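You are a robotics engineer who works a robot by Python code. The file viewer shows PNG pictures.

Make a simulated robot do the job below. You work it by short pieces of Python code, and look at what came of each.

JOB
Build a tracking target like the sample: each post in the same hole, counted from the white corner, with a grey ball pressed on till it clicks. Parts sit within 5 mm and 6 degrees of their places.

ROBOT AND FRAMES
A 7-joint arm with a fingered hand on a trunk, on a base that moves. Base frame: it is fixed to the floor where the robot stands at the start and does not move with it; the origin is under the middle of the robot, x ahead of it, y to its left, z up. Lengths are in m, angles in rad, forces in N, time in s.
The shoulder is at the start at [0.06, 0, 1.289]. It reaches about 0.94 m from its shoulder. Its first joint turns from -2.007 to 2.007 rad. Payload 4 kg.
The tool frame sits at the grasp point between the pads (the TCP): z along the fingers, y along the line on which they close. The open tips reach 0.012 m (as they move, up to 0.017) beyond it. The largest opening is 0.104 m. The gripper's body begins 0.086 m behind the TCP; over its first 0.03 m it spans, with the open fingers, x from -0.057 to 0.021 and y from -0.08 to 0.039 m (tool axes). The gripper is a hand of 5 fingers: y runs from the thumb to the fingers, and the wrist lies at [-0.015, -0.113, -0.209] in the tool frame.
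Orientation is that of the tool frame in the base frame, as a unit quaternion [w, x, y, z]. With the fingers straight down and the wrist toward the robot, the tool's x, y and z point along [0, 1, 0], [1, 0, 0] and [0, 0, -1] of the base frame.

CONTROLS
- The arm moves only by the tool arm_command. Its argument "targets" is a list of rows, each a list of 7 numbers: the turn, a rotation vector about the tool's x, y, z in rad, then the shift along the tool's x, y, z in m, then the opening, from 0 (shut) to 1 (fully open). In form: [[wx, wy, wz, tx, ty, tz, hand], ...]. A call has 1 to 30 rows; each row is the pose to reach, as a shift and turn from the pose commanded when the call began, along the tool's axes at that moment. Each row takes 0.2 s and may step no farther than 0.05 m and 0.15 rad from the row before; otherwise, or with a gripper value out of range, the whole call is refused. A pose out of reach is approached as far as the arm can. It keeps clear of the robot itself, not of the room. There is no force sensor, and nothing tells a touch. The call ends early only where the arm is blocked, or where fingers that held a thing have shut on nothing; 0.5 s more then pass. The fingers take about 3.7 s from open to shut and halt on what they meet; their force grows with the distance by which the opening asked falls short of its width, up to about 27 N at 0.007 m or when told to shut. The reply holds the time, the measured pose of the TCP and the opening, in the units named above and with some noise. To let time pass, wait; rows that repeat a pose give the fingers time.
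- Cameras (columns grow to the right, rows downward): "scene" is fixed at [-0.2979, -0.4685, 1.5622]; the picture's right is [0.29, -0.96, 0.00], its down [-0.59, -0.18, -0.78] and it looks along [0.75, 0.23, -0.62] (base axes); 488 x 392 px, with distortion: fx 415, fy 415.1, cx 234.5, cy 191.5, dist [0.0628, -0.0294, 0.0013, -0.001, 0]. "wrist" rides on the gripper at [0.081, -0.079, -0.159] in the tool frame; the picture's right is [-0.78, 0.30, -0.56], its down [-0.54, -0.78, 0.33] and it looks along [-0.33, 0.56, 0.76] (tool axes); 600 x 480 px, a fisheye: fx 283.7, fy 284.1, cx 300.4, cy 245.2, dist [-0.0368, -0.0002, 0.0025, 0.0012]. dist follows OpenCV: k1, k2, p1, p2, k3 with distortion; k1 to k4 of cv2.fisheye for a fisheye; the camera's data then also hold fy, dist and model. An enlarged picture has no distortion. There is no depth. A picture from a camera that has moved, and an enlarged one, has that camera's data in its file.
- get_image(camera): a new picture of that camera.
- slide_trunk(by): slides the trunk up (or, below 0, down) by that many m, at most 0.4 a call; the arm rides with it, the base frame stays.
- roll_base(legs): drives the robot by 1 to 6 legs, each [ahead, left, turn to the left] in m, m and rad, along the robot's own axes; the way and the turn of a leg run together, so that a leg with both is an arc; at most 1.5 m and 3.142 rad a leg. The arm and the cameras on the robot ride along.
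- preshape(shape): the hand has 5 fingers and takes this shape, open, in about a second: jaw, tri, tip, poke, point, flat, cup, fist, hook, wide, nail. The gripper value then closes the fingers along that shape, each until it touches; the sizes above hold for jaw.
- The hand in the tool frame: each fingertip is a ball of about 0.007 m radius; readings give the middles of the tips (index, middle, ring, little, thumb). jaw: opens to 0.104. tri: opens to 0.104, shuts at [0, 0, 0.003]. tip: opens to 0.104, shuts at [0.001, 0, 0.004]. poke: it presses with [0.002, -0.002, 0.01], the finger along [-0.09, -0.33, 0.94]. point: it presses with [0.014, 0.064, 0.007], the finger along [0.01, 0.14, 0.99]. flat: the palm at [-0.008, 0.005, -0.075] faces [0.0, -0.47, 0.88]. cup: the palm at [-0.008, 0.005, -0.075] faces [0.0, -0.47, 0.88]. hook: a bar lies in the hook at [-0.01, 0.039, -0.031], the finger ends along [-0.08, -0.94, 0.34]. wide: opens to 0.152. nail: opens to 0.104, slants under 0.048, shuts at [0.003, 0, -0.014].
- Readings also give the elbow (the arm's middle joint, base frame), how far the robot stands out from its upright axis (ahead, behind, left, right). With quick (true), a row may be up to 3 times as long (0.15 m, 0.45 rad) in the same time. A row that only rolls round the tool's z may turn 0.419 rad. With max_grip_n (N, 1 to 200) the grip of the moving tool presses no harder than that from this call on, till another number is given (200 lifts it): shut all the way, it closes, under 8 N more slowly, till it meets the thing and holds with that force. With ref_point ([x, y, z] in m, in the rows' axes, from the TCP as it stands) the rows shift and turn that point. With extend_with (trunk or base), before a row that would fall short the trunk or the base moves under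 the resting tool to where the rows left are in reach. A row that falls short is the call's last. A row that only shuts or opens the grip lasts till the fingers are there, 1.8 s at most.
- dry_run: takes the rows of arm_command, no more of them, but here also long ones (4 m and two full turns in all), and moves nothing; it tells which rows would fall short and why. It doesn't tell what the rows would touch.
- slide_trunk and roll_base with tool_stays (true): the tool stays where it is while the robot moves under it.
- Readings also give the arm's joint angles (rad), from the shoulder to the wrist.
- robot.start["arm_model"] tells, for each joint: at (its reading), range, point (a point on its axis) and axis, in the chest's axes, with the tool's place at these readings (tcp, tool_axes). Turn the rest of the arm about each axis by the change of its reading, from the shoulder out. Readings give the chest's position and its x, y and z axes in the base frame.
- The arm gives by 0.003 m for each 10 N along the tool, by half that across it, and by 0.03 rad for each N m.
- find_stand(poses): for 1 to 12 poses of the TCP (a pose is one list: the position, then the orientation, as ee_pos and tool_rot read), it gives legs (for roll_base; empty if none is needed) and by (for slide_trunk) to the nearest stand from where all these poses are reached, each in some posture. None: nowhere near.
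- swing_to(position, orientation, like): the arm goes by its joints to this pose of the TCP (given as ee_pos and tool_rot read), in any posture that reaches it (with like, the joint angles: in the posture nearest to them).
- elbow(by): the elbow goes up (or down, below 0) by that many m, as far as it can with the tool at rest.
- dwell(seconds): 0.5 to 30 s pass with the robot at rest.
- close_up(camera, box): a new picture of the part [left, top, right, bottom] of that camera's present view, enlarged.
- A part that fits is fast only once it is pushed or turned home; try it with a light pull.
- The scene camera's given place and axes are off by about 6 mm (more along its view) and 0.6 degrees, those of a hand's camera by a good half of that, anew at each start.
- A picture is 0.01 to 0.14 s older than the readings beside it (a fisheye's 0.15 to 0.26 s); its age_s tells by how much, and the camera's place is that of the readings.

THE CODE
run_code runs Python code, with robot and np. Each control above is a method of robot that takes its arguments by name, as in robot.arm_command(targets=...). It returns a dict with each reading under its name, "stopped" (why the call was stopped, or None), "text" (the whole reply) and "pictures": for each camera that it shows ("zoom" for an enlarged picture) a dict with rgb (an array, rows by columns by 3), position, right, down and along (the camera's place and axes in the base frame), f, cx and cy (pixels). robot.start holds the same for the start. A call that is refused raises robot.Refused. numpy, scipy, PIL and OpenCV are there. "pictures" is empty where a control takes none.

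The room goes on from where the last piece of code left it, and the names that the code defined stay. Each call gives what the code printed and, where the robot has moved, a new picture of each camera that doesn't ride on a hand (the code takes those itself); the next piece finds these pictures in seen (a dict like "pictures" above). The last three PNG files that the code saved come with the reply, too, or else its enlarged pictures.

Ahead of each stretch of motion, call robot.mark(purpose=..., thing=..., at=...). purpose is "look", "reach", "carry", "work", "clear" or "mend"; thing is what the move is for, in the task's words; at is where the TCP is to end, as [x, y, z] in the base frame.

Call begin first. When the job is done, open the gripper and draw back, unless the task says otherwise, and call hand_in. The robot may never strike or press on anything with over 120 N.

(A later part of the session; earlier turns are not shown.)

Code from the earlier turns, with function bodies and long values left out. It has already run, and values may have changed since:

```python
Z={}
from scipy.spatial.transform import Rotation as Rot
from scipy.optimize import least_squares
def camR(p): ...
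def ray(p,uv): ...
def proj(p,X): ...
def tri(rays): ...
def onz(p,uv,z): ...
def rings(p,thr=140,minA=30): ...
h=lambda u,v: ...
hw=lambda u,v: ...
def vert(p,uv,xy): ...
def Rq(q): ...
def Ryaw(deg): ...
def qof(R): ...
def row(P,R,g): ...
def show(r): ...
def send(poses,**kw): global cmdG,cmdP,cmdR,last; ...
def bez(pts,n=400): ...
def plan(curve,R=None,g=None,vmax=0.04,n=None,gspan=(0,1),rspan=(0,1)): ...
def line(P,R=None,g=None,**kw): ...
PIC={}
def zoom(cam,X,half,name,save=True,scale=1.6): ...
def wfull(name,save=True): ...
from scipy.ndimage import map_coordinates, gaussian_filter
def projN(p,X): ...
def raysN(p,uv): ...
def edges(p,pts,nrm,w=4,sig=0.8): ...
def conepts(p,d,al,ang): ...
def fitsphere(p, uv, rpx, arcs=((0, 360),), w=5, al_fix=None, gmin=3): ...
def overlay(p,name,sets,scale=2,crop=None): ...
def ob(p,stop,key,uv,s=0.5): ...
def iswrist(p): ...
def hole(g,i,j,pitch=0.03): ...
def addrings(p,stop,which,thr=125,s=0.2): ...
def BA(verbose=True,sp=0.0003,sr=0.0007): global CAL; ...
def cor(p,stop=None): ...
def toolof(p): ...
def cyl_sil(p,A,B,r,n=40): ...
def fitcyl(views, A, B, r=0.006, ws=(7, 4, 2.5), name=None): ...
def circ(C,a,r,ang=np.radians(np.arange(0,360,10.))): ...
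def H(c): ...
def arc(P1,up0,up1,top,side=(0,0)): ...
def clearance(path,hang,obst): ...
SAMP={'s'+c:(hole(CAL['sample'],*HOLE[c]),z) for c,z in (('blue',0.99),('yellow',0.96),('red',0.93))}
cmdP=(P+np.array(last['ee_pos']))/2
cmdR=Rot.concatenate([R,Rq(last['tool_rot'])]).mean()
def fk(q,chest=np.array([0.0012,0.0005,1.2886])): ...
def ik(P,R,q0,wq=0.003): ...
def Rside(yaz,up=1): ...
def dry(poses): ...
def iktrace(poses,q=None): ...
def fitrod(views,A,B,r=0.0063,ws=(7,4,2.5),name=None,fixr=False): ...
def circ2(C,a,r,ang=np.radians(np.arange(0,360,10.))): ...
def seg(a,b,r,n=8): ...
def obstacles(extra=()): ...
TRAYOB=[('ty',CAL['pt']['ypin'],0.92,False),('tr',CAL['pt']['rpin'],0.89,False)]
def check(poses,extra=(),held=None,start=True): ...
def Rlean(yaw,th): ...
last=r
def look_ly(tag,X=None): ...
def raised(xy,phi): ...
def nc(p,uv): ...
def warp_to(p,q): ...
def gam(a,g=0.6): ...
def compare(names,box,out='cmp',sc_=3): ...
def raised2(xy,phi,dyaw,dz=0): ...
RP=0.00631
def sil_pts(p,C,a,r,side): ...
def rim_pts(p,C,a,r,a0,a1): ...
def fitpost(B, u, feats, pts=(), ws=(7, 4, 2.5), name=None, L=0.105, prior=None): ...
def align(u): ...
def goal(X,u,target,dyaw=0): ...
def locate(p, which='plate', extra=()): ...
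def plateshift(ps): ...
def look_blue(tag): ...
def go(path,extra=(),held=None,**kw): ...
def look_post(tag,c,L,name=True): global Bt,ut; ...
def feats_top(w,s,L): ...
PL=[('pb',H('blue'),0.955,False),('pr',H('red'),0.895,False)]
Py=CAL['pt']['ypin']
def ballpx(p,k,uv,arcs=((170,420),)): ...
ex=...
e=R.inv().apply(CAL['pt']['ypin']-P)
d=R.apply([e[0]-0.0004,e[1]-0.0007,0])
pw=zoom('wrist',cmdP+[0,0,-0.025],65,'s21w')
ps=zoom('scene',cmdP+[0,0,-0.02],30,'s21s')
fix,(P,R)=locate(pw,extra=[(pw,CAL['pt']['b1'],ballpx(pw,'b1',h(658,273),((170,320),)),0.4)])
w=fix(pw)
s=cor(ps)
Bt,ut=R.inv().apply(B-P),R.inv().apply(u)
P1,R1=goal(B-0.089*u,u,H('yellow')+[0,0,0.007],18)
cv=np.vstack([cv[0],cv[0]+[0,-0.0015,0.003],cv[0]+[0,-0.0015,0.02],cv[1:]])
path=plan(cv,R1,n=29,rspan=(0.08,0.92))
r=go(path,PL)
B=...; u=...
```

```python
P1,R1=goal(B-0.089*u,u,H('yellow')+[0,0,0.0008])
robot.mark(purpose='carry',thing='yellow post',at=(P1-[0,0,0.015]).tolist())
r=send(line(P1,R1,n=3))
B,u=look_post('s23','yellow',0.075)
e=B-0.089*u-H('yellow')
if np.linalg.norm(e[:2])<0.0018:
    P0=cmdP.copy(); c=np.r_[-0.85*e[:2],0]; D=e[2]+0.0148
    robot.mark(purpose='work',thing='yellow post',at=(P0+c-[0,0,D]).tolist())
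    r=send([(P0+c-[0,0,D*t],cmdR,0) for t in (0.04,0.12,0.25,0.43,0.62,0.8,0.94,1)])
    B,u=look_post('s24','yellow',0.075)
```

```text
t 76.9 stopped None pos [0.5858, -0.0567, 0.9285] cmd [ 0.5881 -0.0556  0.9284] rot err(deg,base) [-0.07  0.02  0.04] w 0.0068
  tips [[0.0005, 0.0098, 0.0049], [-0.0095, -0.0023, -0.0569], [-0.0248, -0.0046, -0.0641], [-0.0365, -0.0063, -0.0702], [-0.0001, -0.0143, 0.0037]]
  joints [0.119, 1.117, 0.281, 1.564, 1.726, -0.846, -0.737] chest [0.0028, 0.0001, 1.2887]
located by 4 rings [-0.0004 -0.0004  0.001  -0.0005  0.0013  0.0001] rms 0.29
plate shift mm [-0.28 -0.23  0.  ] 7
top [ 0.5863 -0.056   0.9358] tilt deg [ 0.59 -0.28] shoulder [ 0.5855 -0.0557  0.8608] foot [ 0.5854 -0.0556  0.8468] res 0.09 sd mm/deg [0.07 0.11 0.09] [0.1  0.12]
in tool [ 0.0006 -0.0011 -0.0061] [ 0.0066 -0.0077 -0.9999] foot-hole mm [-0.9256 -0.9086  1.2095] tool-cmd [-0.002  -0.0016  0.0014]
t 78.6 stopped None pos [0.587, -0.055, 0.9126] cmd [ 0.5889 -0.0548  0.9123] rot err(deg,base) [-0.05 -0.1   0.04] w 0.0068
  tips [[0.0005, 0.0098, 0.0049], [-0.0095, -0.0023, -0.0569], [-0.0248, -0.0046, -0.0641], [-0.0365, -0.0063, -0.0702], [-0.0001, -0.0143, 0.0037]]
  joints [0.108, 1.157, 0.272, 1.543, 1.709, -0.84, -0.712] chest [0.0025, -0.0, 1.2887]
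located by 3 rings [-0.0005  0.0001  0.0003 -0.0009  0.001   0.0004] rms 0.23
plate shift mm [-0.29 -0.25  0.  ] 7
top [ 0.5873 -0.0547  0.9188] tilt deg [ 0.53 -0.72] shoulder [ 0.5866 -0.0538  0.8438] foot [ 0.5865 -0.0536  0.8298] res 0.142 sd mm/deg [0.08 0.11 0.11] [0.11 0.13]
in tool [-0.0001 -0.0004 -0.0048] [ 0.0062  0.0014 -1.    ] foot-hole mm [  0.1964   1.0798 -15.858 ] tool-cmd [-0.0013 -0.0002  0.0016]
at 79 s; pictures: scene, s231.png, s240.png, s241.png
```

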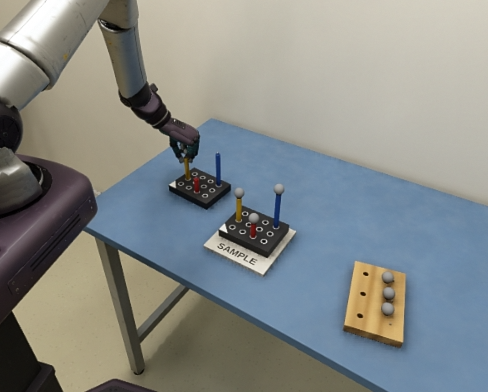

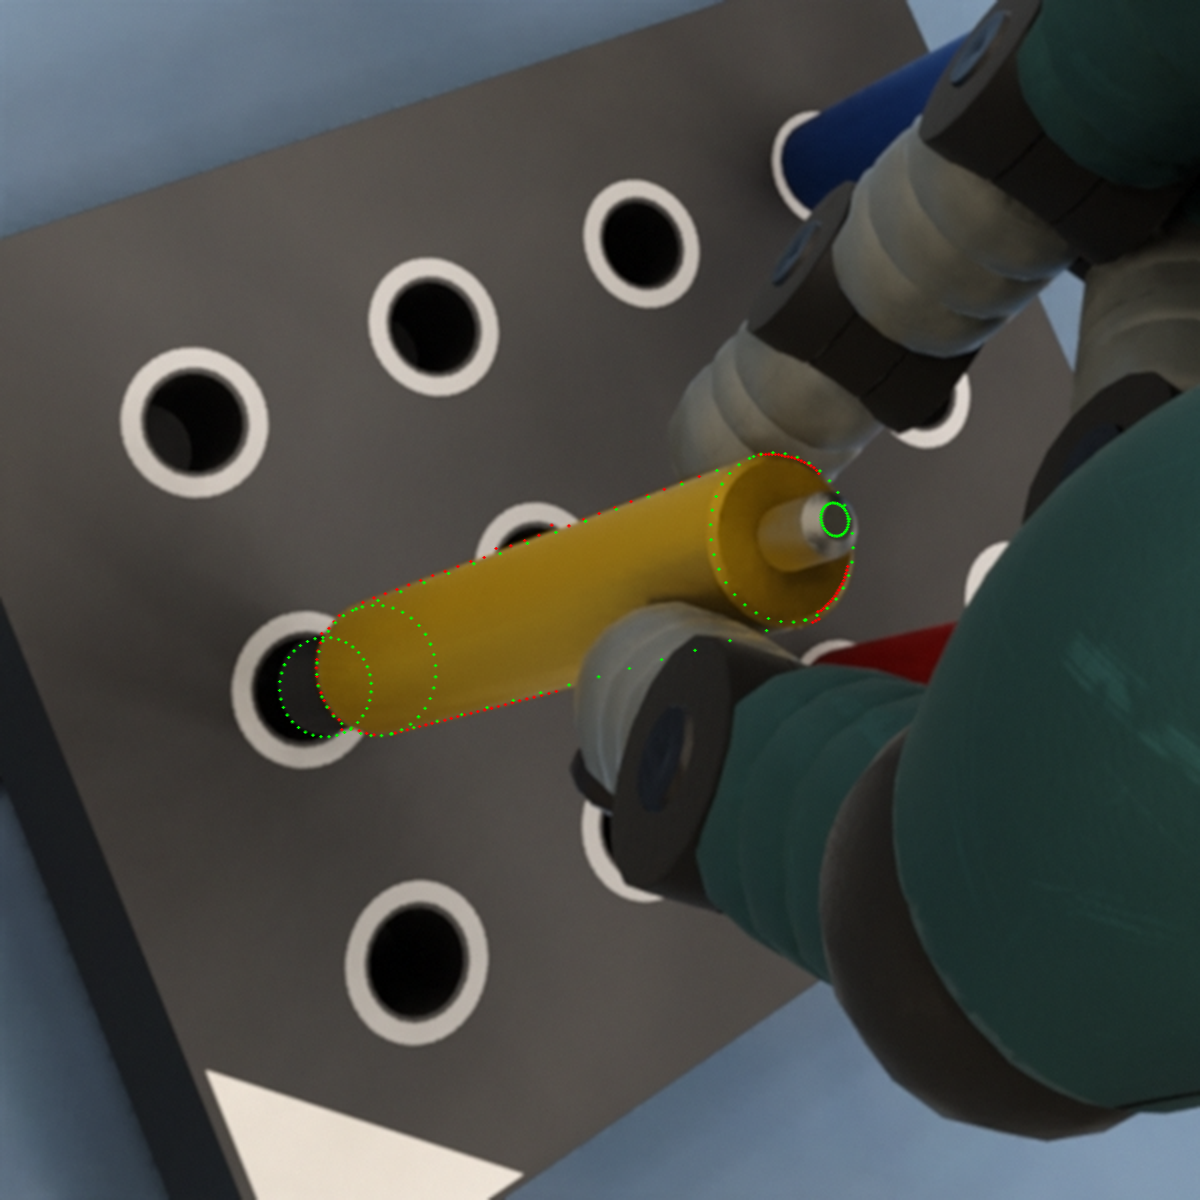

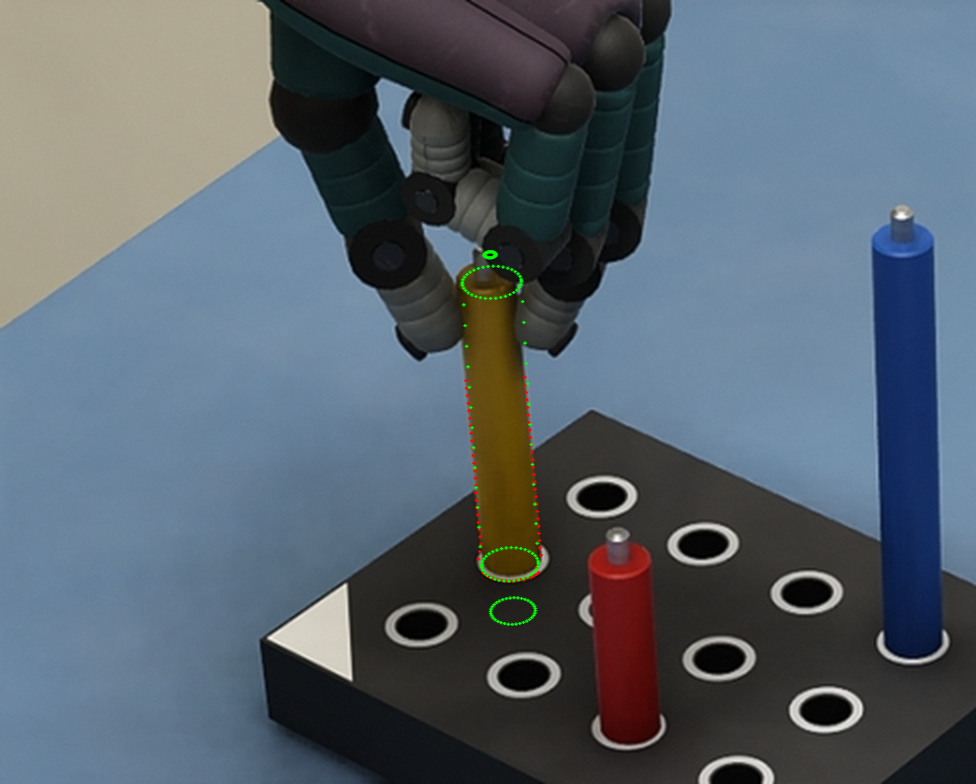

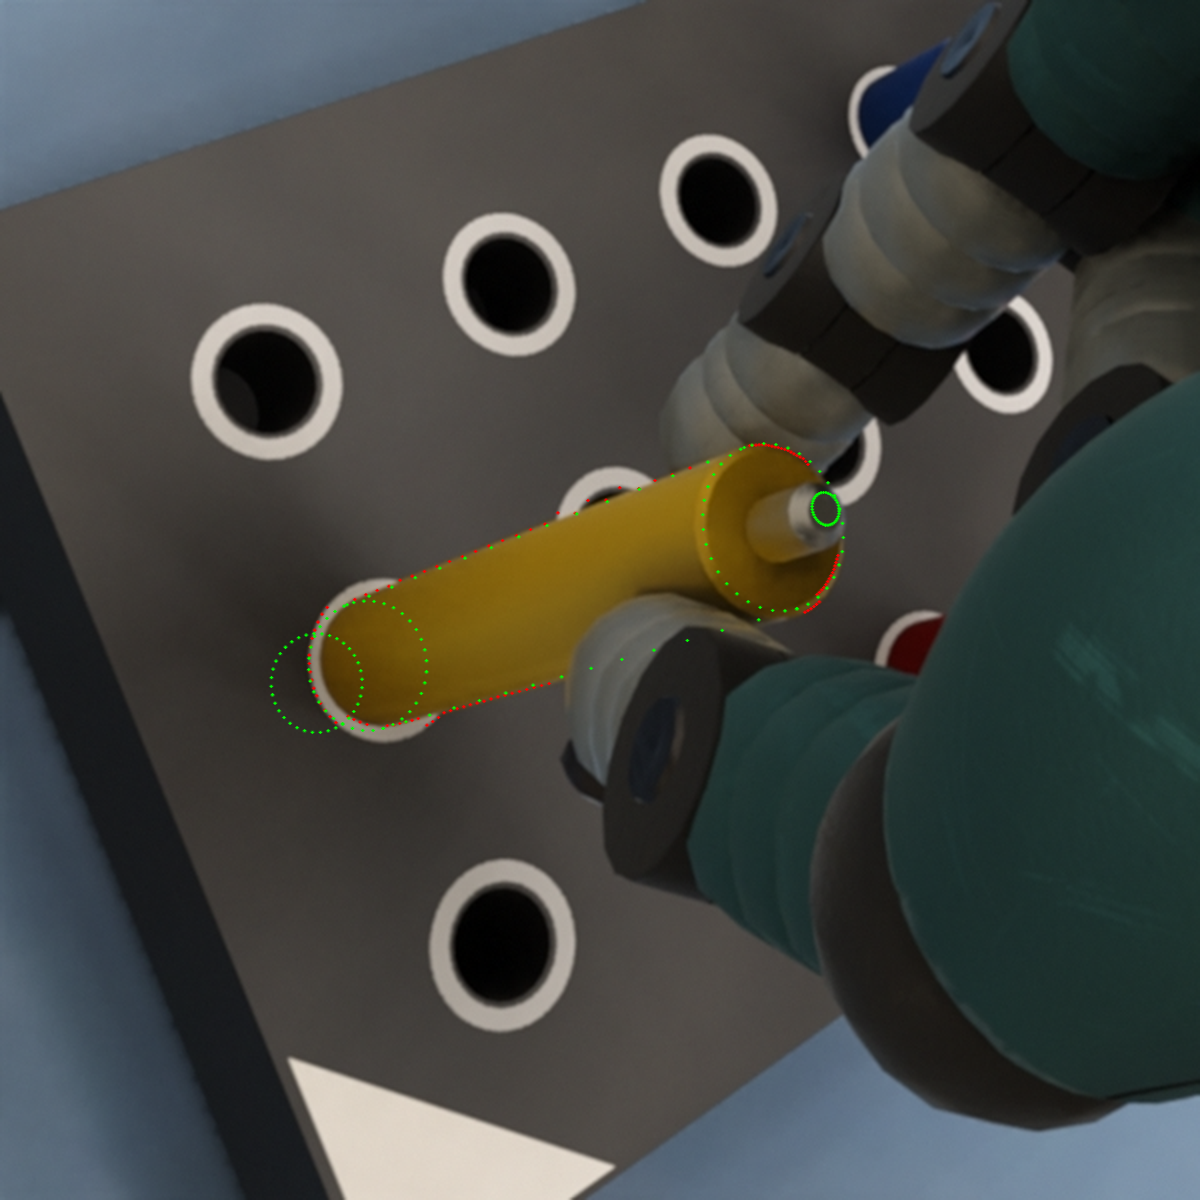

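```python
robot.mark(purpose='clear',thing='yellow post',at=(cmdP+[0,0,0.07]).tolist())
r=send([(cmdP,cmdR,0.28)]+[(p[0],p[1],0.28) for p in line(cmdP+[-0.003,0,0.07],n=4)])
PL=[('pb',H('blue'),0.955,False),('pr',H('red'),0.895,False),('py',H('yellow'),0.925,False)]
Pb=CAL['pt']['b3']; P1=np.array([Pb[0],Pb[1]+0.002,0.892])
robot.mark(purpose='reach',thing='grey ball',at=[P1[0],P1[1],0.86])
r=robot.preshape(shape='tri'); last=r; cmdG=1.0
path=plan(bez([cmdP,cmdP+[-0.03,-0.03,0.07],[0.42,-0.33,1.07],[P1[0],P1[1],1.07],[P1[0],P1[1],0.96],P1]),Ryaw(-88),0.40,vmax=0.044,gspan=(0,0.7))
clearance(path,0.012,{**SAMP,'b':(H('blue'),0.958)})
r=go(path,PL)
def look_tray(tag,k):
    X=CAL['pt'][k]; pw=zoom('wrist',X+[0.01,0.01,0],85,tag+'w',save=False); ps=zoom('scene',X+[0,0,0.02],33,tag+'s',save=False)
    P,R=toolof(pw); print(P,P-cmdP)
    for n,p in ((tag+'w',pw),(tag+'s',ps)):
        q=cor(p); overlay(q,n,[projN(q,P+R.apply(np.array(last['fingertips']))),projN(q,np.array([CAL['pt'][k] for k in ('tpin','b1','b2','b3','c1','c2','c3','c4')]))])
    return pw,ps
zoom('scene',[0.56,-0.10,0.885],33,'s25p'); pw,ps=look_tray('s25','b3')
```

```text
t 81.0 stopped None pos [0.5852, -0.054, 0.9842] cmd [ 0.5859 -0.0548  0.9823] rot err(deg,base) [-0.05 -0.1   0.04] w 0.0296
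  tips [[-0.0002, 0.0213, 0.004], [-0.0093, -0.004, -0.0474], [-0.0253, -0.0075, -0.0564], [-0.0376, -0.0085, -0.0619], [-0.0002, -0.0229, 0.0026]]
  joints [0.15, 0.986, 0.332, 1.625, 1.796, -0.895, -0.822] chest [0.0026, -0.0, 1.2887]
  clear sblue 0.054;  clear syellow 0.077;  clear sred 0.113;  clear b 0.073; rows 22 max step 0.044 zmax 1.048
  near: {}
t 87.7 stopped None pos [0.2853, -0.6115, 0.8944] cmd [ 0.2859 -0.6116  0.892 ] rot err(deg,base) [-0.12  0.23  0.06] w 0.0399
  tips [[0.0084, 0.0287, 0.0036], [-0.0083, 0.0279, 0.0033], [-0.0246, -0.0071, -0.0549], [-0.0356, -0.008, -0.0614], [0.0001, -0.029, 0.0032]]
  joints [1.126, 1.279, -0.086, 1.244, 1.669, -0.162, -1.312] chest [0.0005, -0.0013, 1.2881]
[ 0.2869 -0.613   0.895 ] [ 0.001  -0.0014  0.003 ]
at 88 s; pictures: scene, s25p.png, s25w.png, s25s.png
```

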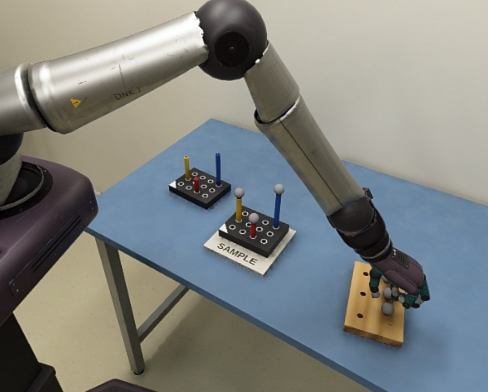

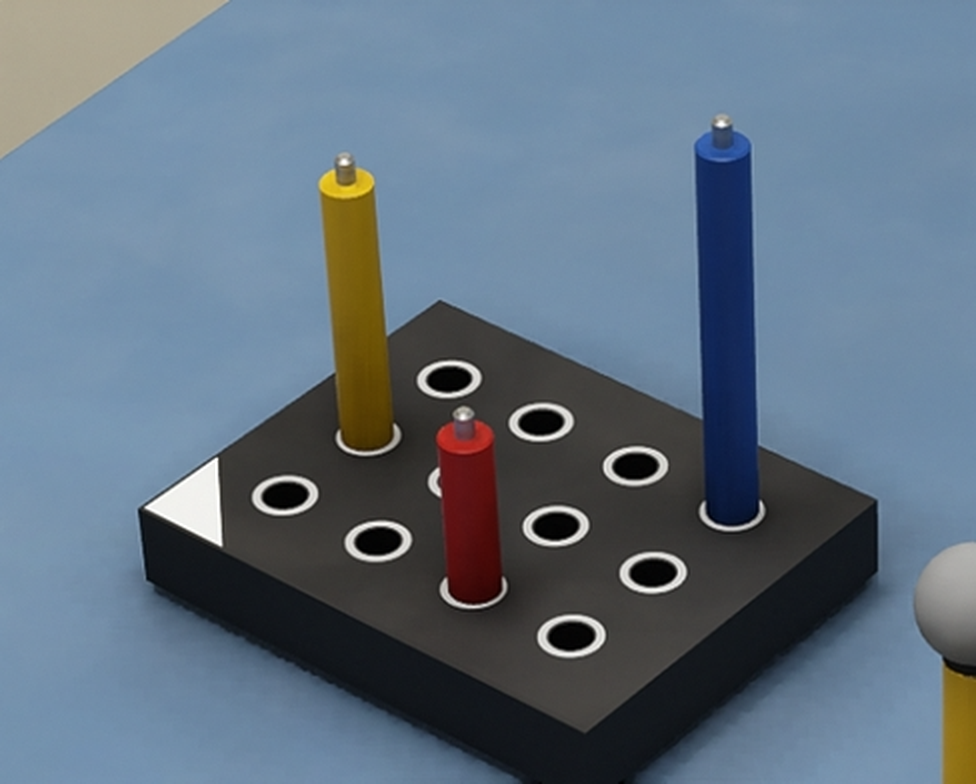

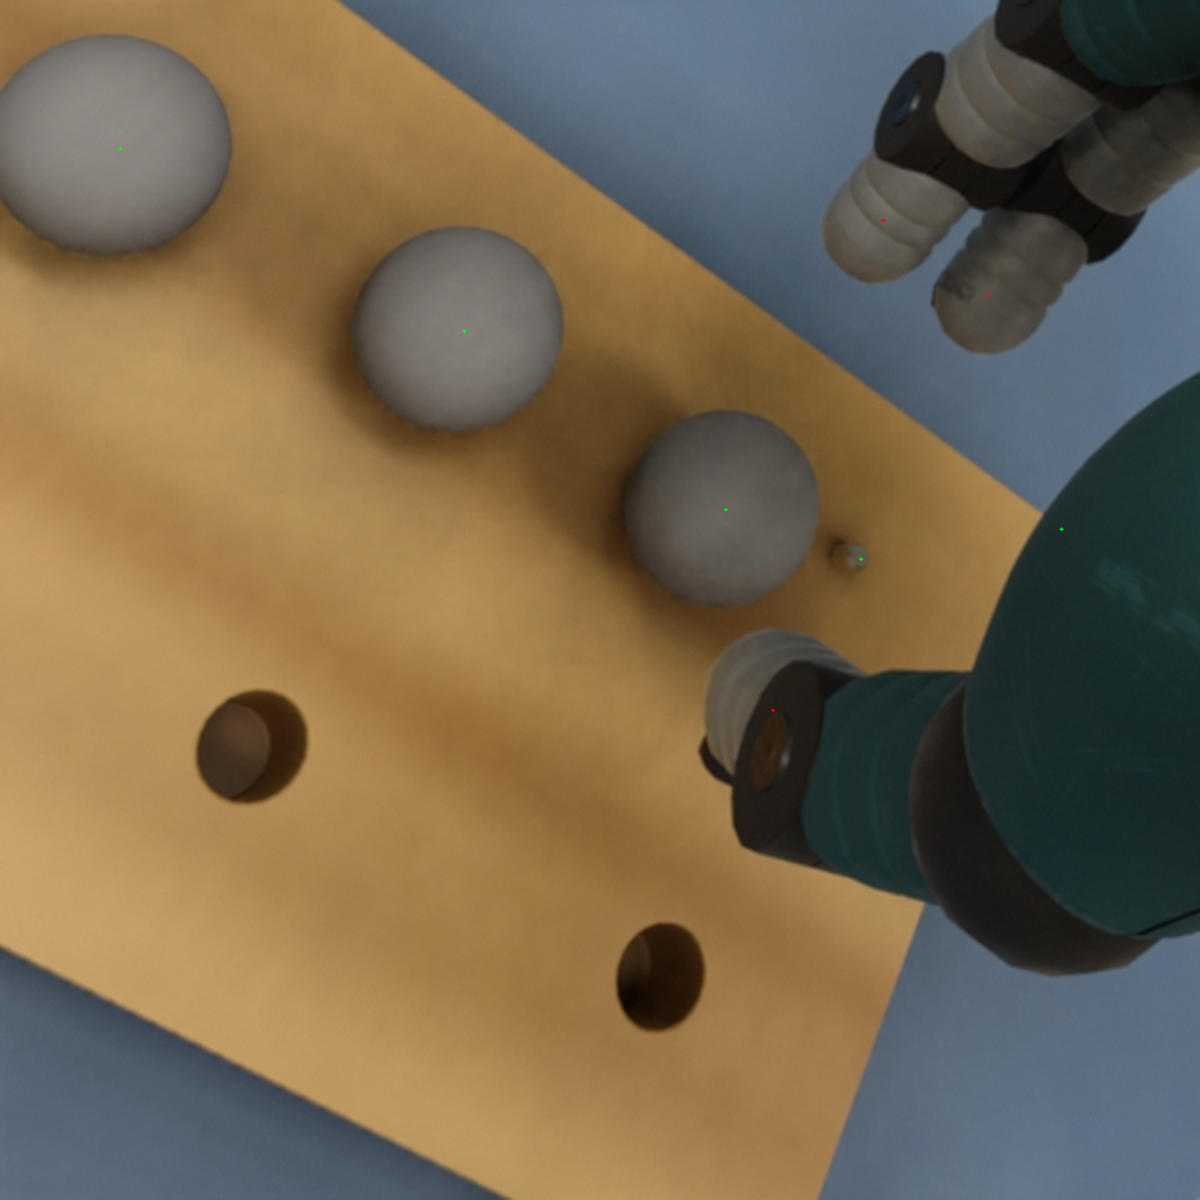

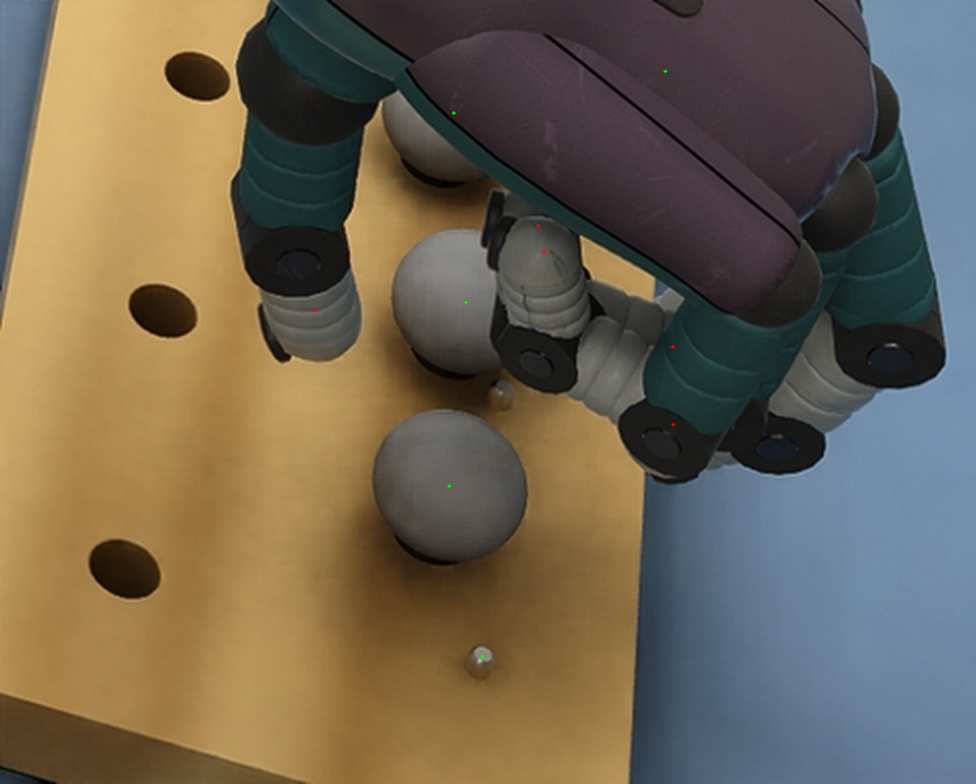

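```python
def pick_ball(pw,ks,k,tag,extra=()):
    q=cor(pw)
    ex=[(pw,CAL['pt'][j],ballpx(pw,j,projN(q,CAL['pt'][j])[0],((200,460),)),0.4) for j in ks]+list(extra)
    fix,(P,R)=locate(pw,extra=ex); e=R.inv().apply(CAL['pt'][k]-P); print('ball in tool',e,P-cmdP)
    P1=cmdP+R.apply(e-[-0.0002,0.0011,0.0042]); assert np.linalg.norm(P1[:2]-cmdP[:2])<0.005 and 0.855<P1[2]<0.863
    robot.mark(purpose='reach',thing='grey ball',at=P1.tolist())
    r=send(line(P1,n=5)+[(P1,cmdR,0.0)],max_grip_n=6)
    return zoom('wrist',cmdP+[0,0,-0.005],50,tag+'w'),zoom('scene',cmdP+[0,0,0.005],26,tag+'s')
pw,ps=pick_ball(pw,('b2','b3'),'b3','s26',[(pw,CAL['pt']['tpin'],np.array(h(859,557)),0.8)])
```

```text
located by 0 rings [-0.0008 -0.0002 -0.0008 -0.0003  0.0002  0.0004] rms 0.5
ball in tool [-0.0001  0.0004  0.0383] [ 0.0002 -0.0016  0.0022]
t 90.8 stopped None pos [0.2844, -0.6113, 0.8583] cmd [ 0.2859 -0.6109  0.8579] rot err(deg,base) [-0.    0.11  0.06] w 0.0179
  tips [[0.0094, 0.0161, 0.0044], [-0.0091, 0.0145, 0.0039], [-0.0246, -0.0075, -0.061], [-0.0354, -0.0076, -0.066], [-0.0002, -0.0177, 0.0032]]
  joints [1.086, 1.374, -0.155, 1.182, 1.571, -0.122, -1.145] chest [0.0005, -0.0014, 1.2881]
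at 91 s; pictures: scene, s26w.png, s26s.png
```

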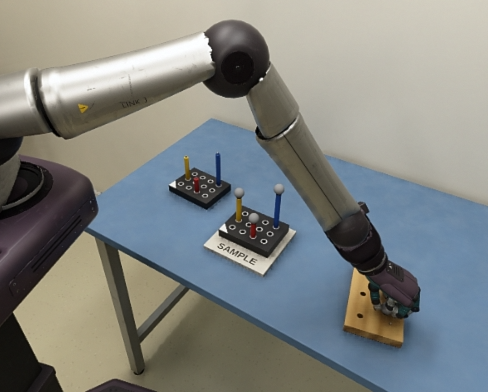

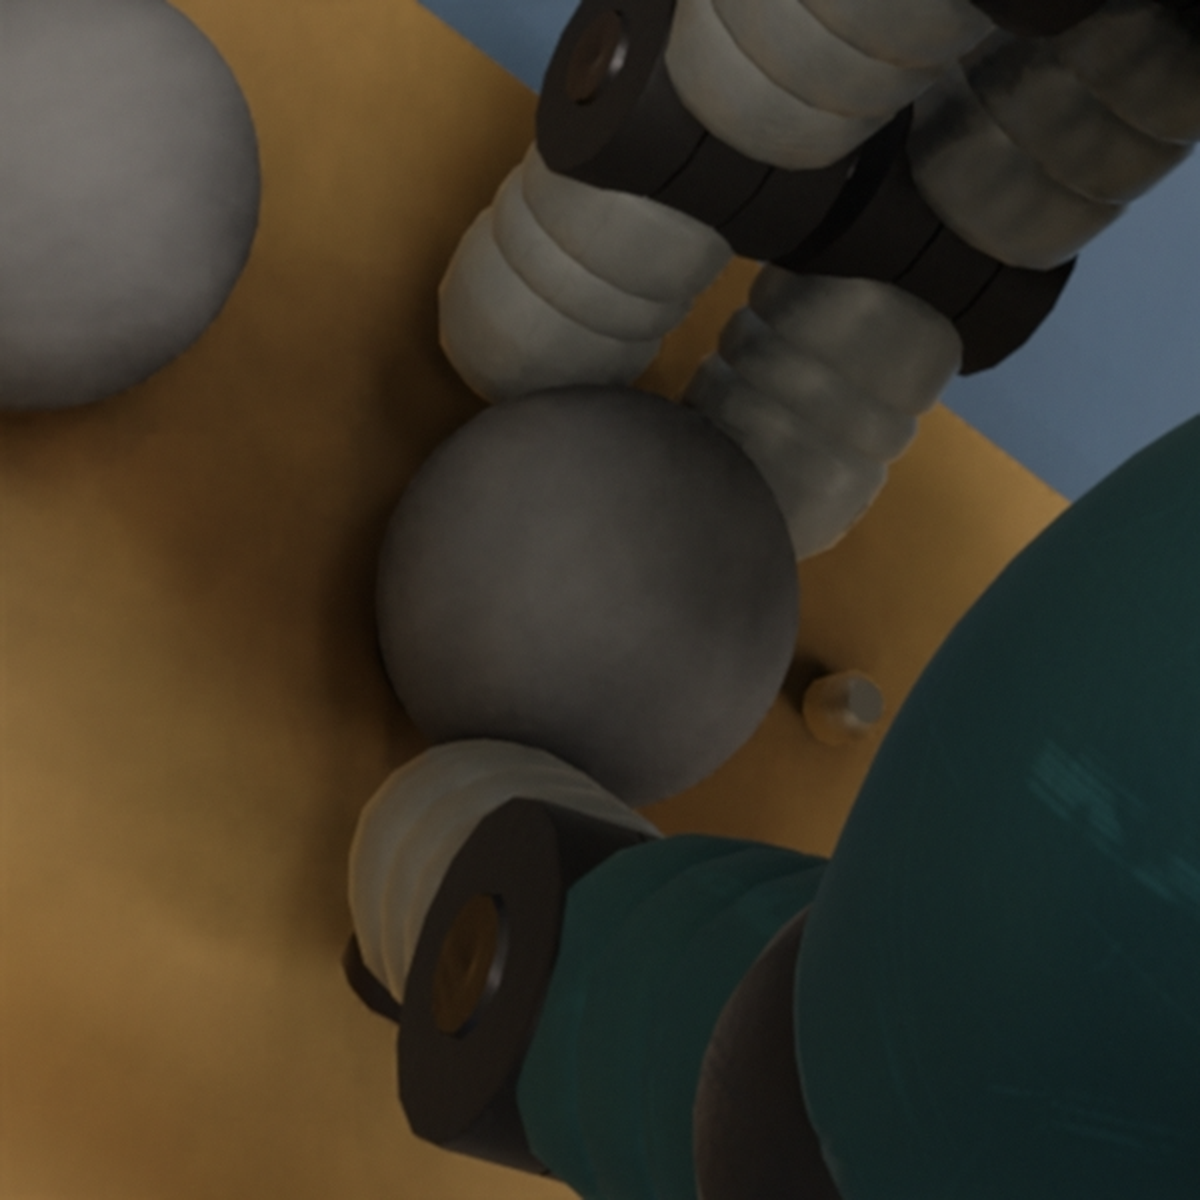

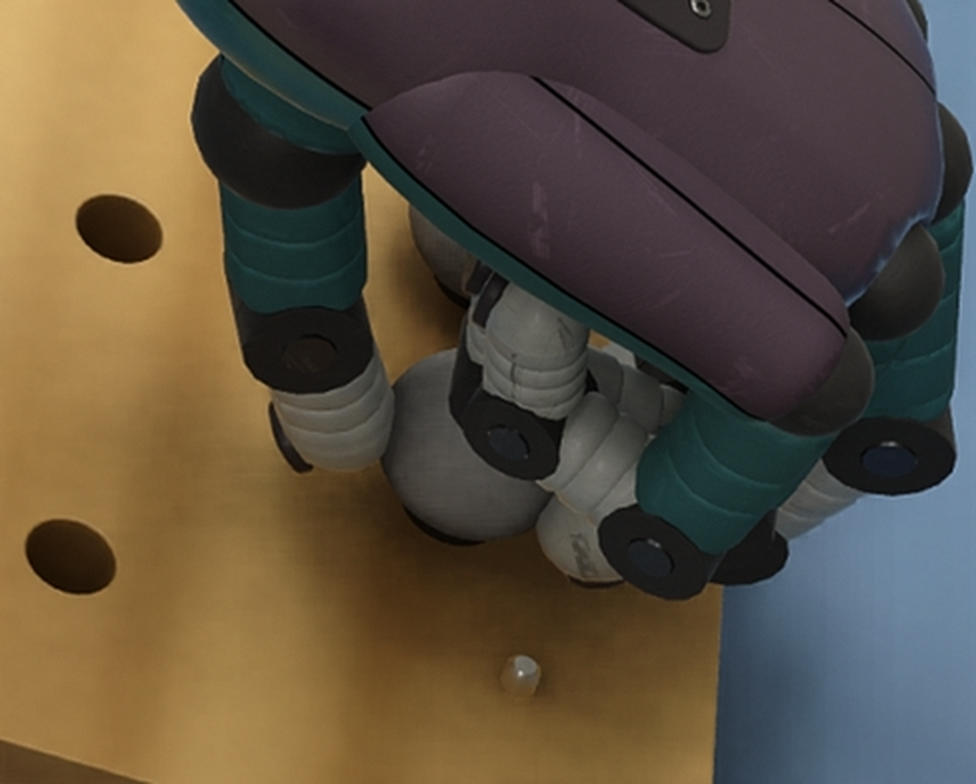

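```python
def ball_cam(p,guess=np.array([-0.0002,0.0003,0.0042])):
    # the ball's middle in the tool frame, from the wrist picture alone
    q=cor(p); P,R=toolof(p); X=P+R.apply(guess); D=np.linalg.norm(X-q['position'])
    f=fitsphere(q,projN(q,X)[0],0.0125*p['f']/D,((150,420),),w=14,gmin=1.5); f=fitsphere(q,f['uv'],np.tan(f['al'])*p['f'],((150,420),),w=5,gmin=1.5)
    d=R.inv().apply(raysN(q,f['uv'])[0]); o=R.inv().apply(q['position']-P)
    print('ball in tool by size',o+d*0.01248/np.sin(f['al']),'on z=4mm',o+d*(0.004-o[2])/d[2],'res',round(f['res'],2)); return f
f=ball_cam(pw)
robot.mark(purpose='carry',thing='grey ball',at=(H('red')+[0,0,0.0625]).tolist())
r=send(line(cmdP+[0,0,0.035],n=5))
pw=zoom('wrist',cmdP+[0,0,-0.005],50,'s27w',save=False); ps=zoom('scene',cmdP+[0,0,0.0],26,'s27s')
f=ball_cam(pw); overlay(pw,'s27w',[f['E'],f['C']])
```

```text
ball in tool by size [-0.0002  0.0005  0.0034] on z=4mm [-0.0005  0.0007  0.004 ] res 0.22
t 92.2 stopped None pos [0.2837, -0.6134, 0.8934] cmd [ 0.2859 -0.6109  0.8929] rot err(deg,base) [-0.12  0.23  0.06] w 0.018
  tips [[0.0094, 0.0161, 0.0044], [-0.0091, 0.0145, 0.0039], [-0.0246, -0.0069, -0.0622], [-0.0363, -0.0075, -0.0676], [-0.0002, -0.0177, 0.0032]]
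  joints [1.131, 1.283, -0.08, 1.241, 1.662, -0.166, -1.311] chest [0.0003, -0.0014, 1.2881]
ball in tool by size [-0.0002  0.0003  0.0034] on z=4mm [-0.0005  0.0005  0.004 ] res 0.19
at 92 s; pictures: scene, s27s.png, s27w.png
```

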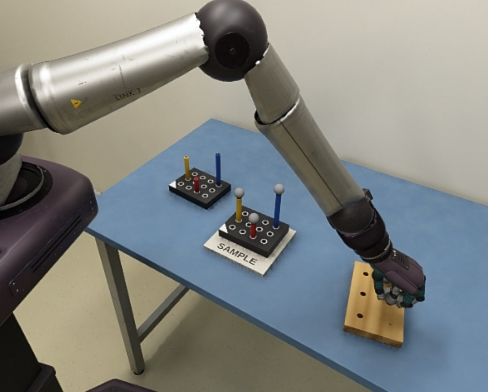

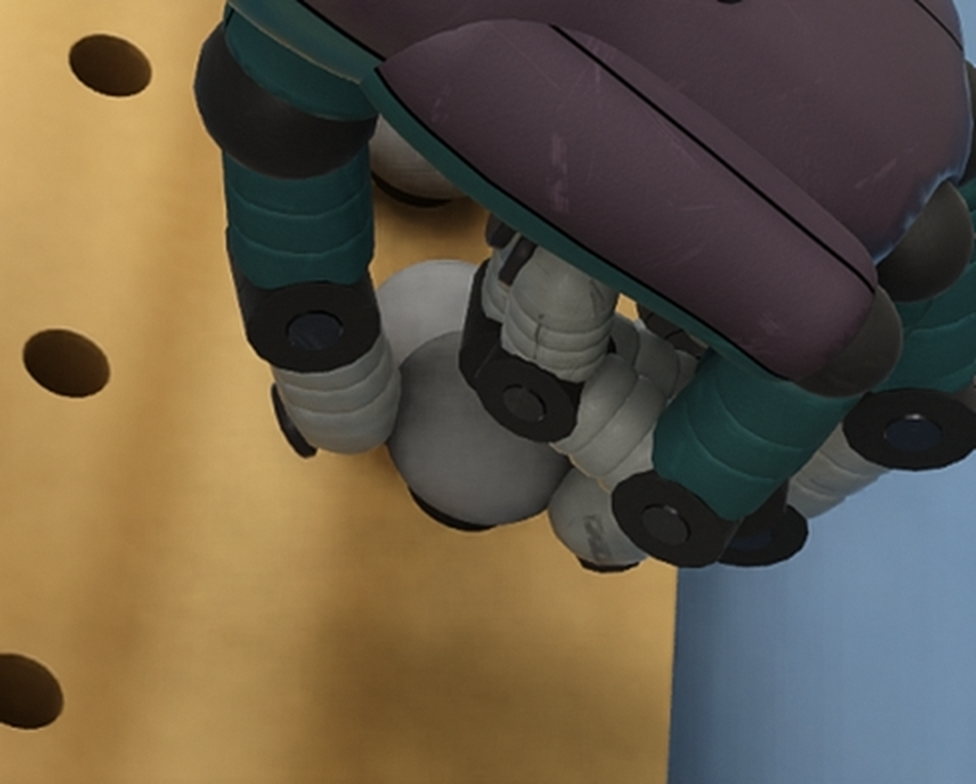

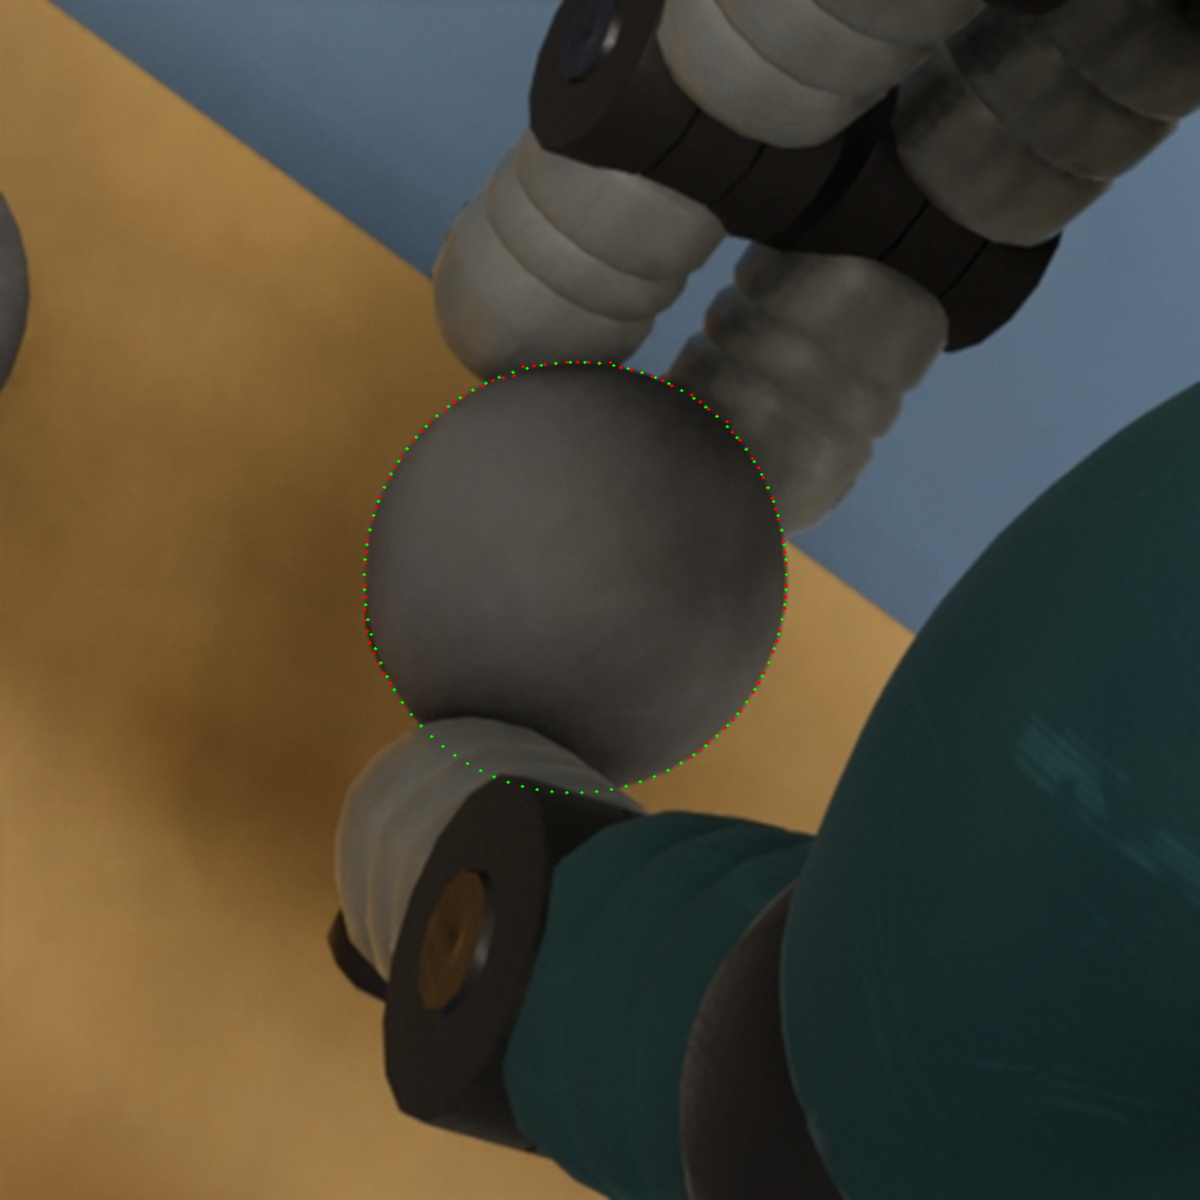

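```python
def collar(s,C,rc=0.0064,hc=0.0134,free='tilt',name=None,span=38,t0=(0,0)):
    x=np.array(t0,float) if free=='tilt' else np.array([rc,hc])
    def cv_(x):
        t,(r_,h_)=(x,(rc,hc)) if free=='tilt' else ((0,0),x)
        a=np.r_[t,1]/np.linalg.norm(np.r_[t,1]); return projN(s,rim_pts(s,C-h_*a,a,r_,-span,span))
    g=gaussian_filter(gam(s['rgb'],0.5).astype(float).mean(2),0.7)
    for w in (5,3,2):
        c=cv_(x); t=np.gradient(c,axis=0); n=np.c_[-t[:,1],t[:,0]]; n/=np.linalg.norm(n,axis=1)[:,None]; n*=np.sign(n[:,1].mean())
        ss=np.arange(-w-1,w+1.01,0.25); xy=c[:,None]+ss[None,:,None]*n[:,None]; I=map_coordinates(g,[xy[...,1],xy[...,0]],order=1)
        G_=I[:,4:]-I[:,:-4]; wt=np.clip(G_-0.7*G_.max(1)[:,None],0,None); E=c+((wt*ss[2:-2]).sum(1)/np.maximum(wt.sum(1),1e-9))[:,None]*n
        sol=least_squares(lambda x:((cv_(x)-E)*n).sum(1),x,loss='cauchy',f_scale=0.4,x_scale=0.01 if free=='tilt' else 0.001); x=sol.x
    print('collar',np.degrees(x).round(1) if free=='tilt' else x,'res',np.median(np.abs(sol.fun)).round(2))
    if name:
        uv=projN(s,C)[0]; q=dict(s); q['rgb']=gam(s['rgb']); D=np.linalg.norm(C-s['position']); m=0.035*s['f']/D
        overlay(q,name,[E,cv_(x),conepts(s,(C-s['position'])/D,np.arcsin(0.01248/D),np.radians(np.arange(0,360,8.)))],scale=4,crop=[uv[0]-m,uv[1]-0.6*m,uv[0]+m,uv[1]+m])
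    return x
sB=cor(Z['trayB'])
for k in ('b2','b3'):
    o,d=ray(sB,F0[k+'s']['uv']) if 'F0' in globals() else ray(sB,ballpx(Z['trayB'],k,projN(sB,CAL['pt'][k])[0],((150,420),)))
    C=o+d*np.linalg.norm(CAL['pt'][k]-o); collar(sB,C,free='size'); collar(sB,C)
sS=cor(Z['sample2']); o,d=ray(sS,(165.5114,62.8275)); C=o+d*np.linalg.norm(CAL['pt']['sy']-o); collar(sS,C,free='size',span=60); collar(sS,C,span=60,name='c_s')
P,R=toolof(pw); s=cor(ps); X=P+R.apply([-0.0003,0.0004,0.0037]); D=np.linalg.norm(X-s['position'])
fs=fitsphere(s,projN(s,X)[0],0.0125*s['f']/D,((25,70),(145,175),(225,255)),w=8,al_fix=np.arcsin(0.01248/D)); o,d=ray(s,fs['uv']); C=o+d*D; print(C-X,fs['res'])
collar(s,C,name='c_h')
```

```text
collar [0.0065 0.0134] res 0.06
collar [ 1.2 -0.3] res 0.05
collar [0.0066 0.0134] res 0.04
collar [ 1.3 -0.5] res 0.06
collar [0.0072 0.0129] res 0.09
collar [2.5 1.8] res 0.19
[ 0.      0.0003 -0.    ] 0.07392649771739786
collar [ 1.  -1.1] res 0.04
at 92 s; pictures: c_s.png, c_h.png
```

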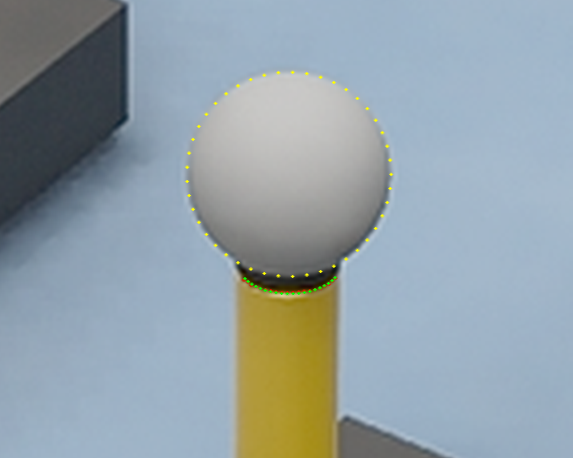

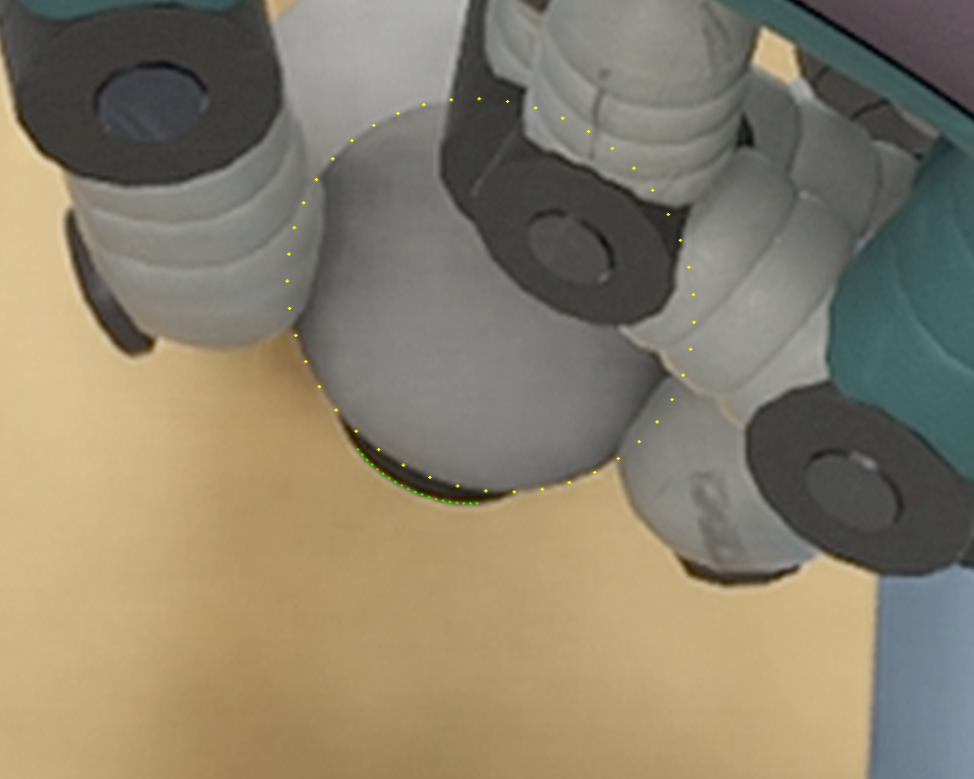

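```python
LEN={'red':0.045,'yellow':0.075,'blue':0.105}
sp=cor(PIC['s25p']); PIN={c:onz(sp,h(*uv),CAL['plate'][2]+LEN[c]+0.007) for c,uv in dict(red=(463,411),yellow=(345,157),blue=(722,119)).items()}
for c in PIN: print(c,(PIN[c]-H(c))*1000)
Ct=np.array([-0.0003,0.0004,0.0037])
def carry_ball(c,yaw,off,tilt=(0,0)):
    R1=align(np.r_[tilt,1]/np.linalg.norm(np.r_[tilt,1]))*cmdR; R1=Rot.from_rotvec([0,0,np.radians(yaw+88)])*R1
    P1=H(c)+[0,0,LEN[c]+0.007+0.029]-R1.apply(Ct)-off
    path=plan(arc(P1,max(0.01,0.90-cmdP[2]),0.03 if c!='blue' else 0.015,1.075),R1,vmax=0.037,rspan=(0.08,0.9))
    clearance(path,0.018,{**SAMP,**{k:(H(k),0.873+LEN[k]) for k in LEN if k!=c}})
    robot.mark(purpose='carry',thing='grey ball',at=(P1-[0,0,0.0226]).tolist())
    return go(path,PL)
r=carry_ball('red',-88,np.array([-0.0012,-0.0007,0.0008]))
def look_ball(tag,c,arcs=((20,60),(120,160))):
    global Ct
    pw=zoom('wrist',cmdP+[0,0,-0.018],55,tag+'w',save=False); ps=zoom('scene',H(c)+[0,0,LEN[c]/2+0.02],26+int(100*(LEN[c]-0.045)),tag+'s',save=False); p=zoom('wrist',hole(CAL['plate'],1.5,1),95,tag+'plate',save=False)
    fix,(P,R)=locate(p); w=fix(pw); s=cor(ps); plateshift(ps)
    f=ball_cam(pw,Ct); o,d=ray(w,f['uv']); X=o+d*0.01248/np.sin(f['al']); D=np.linalg.norm(X-s['position'])
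    fs=fitsphere(s,projN(s,X)[0],0.0125*s['f']/D,arcs,w=5,al_fix=np.arcsin(0.01248/D),gmin=1.5)
    C,e=tri([(o,d),ray(s,fs['uv'])]); seat=H(c)+[0,0,LEN[c]+0.0134]
    print('ball-seat mm: wrist',((X-seat)*1000).round(2),'both',((C-seat)*1000).round(2),'miss',round(2000*e[0],2),'in tool',R.inv().apply(C-P),'tool-cmd',P-cmdP)
    top=H(c)+[0,0,LEN[c]]
    for n,q,ff in ((tag+'w',w,f),(tag+'s',s,fs)):
        q=dict(q); q['rgb']=gam(q['rgb'],0.7); overlay(q,n,[ff['E'],ff['C'][::2],np.vstack([projN(q,circ(top,[0,0,1],RP)[::2]),projN(q,top+[0,0,0.007])])])
    return dict(w=w,s=s,X=X,C=C,P=P,R=R,fs=fs)
if not r['stopped']: K=look_ball('s28','red')
```

```text
red [-0.4083 -0.7129 52.    ]
yellow [-0.6988 -0.4535 82.    ]
blue [ -0.6385  -0.4873 112.    ]
  clear sblue 0.057;  clear syellow 0.077;  clear sred 0.115;  clear yellow 0.065;  clear blue 0.063; rows 27 max step 0.036 zmax 1.057
  near: {'pb': (0.019, 26, [0.008, 0.048, -0.035]), 'pr': (0.041, 26, [0.005, 0.035, -0.01]), 'py': (0.036, 26, [0.0, -0.03, -0.015])}
t 98.4 stopped None pos [0.5383, -0.1004, 0.9296] cmd [ 0.5395 -0.1001  0.9295] rot err(deg,base) [-0.12  0.11  0.06] w 0.0179
  tips [[0.0094, 0.0161, 0.0044], [-0.0089, 0.0148, 0.0053], [-0.0259, -0.0048, -0.0648], [-0.0374, -0.0059, -0.0689], [0.0012, -0.0178, 0.0025]]
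  joints [0.148, 1.089, 0.232, 1.625, 1.878, -0.909, -0.588] chest [0.002, 0.0013, 1.2879]
located by 6 rings [-0.0007  0.     -0.0003 -0.001   0.0013  0.0008] rms 0.3
plate shift mm [-0.1  -0.06  0.  ] 7
ball in tool by size [0.     0.0003 0.0034] on z=4mm [-0.0003  0.0006  0.004 ] res 0.32
ball-seat mm: wrist [ 0.79  1.15 22.47] both [ 1.03  1.28 22.91] miss 0.17 in tool [0.0003 0.0002 0.003 ] tool-cmd [-0.0007  0.0003  0.0004]
at 98 s; pictures: scene, s28w.png, s28s.png
```

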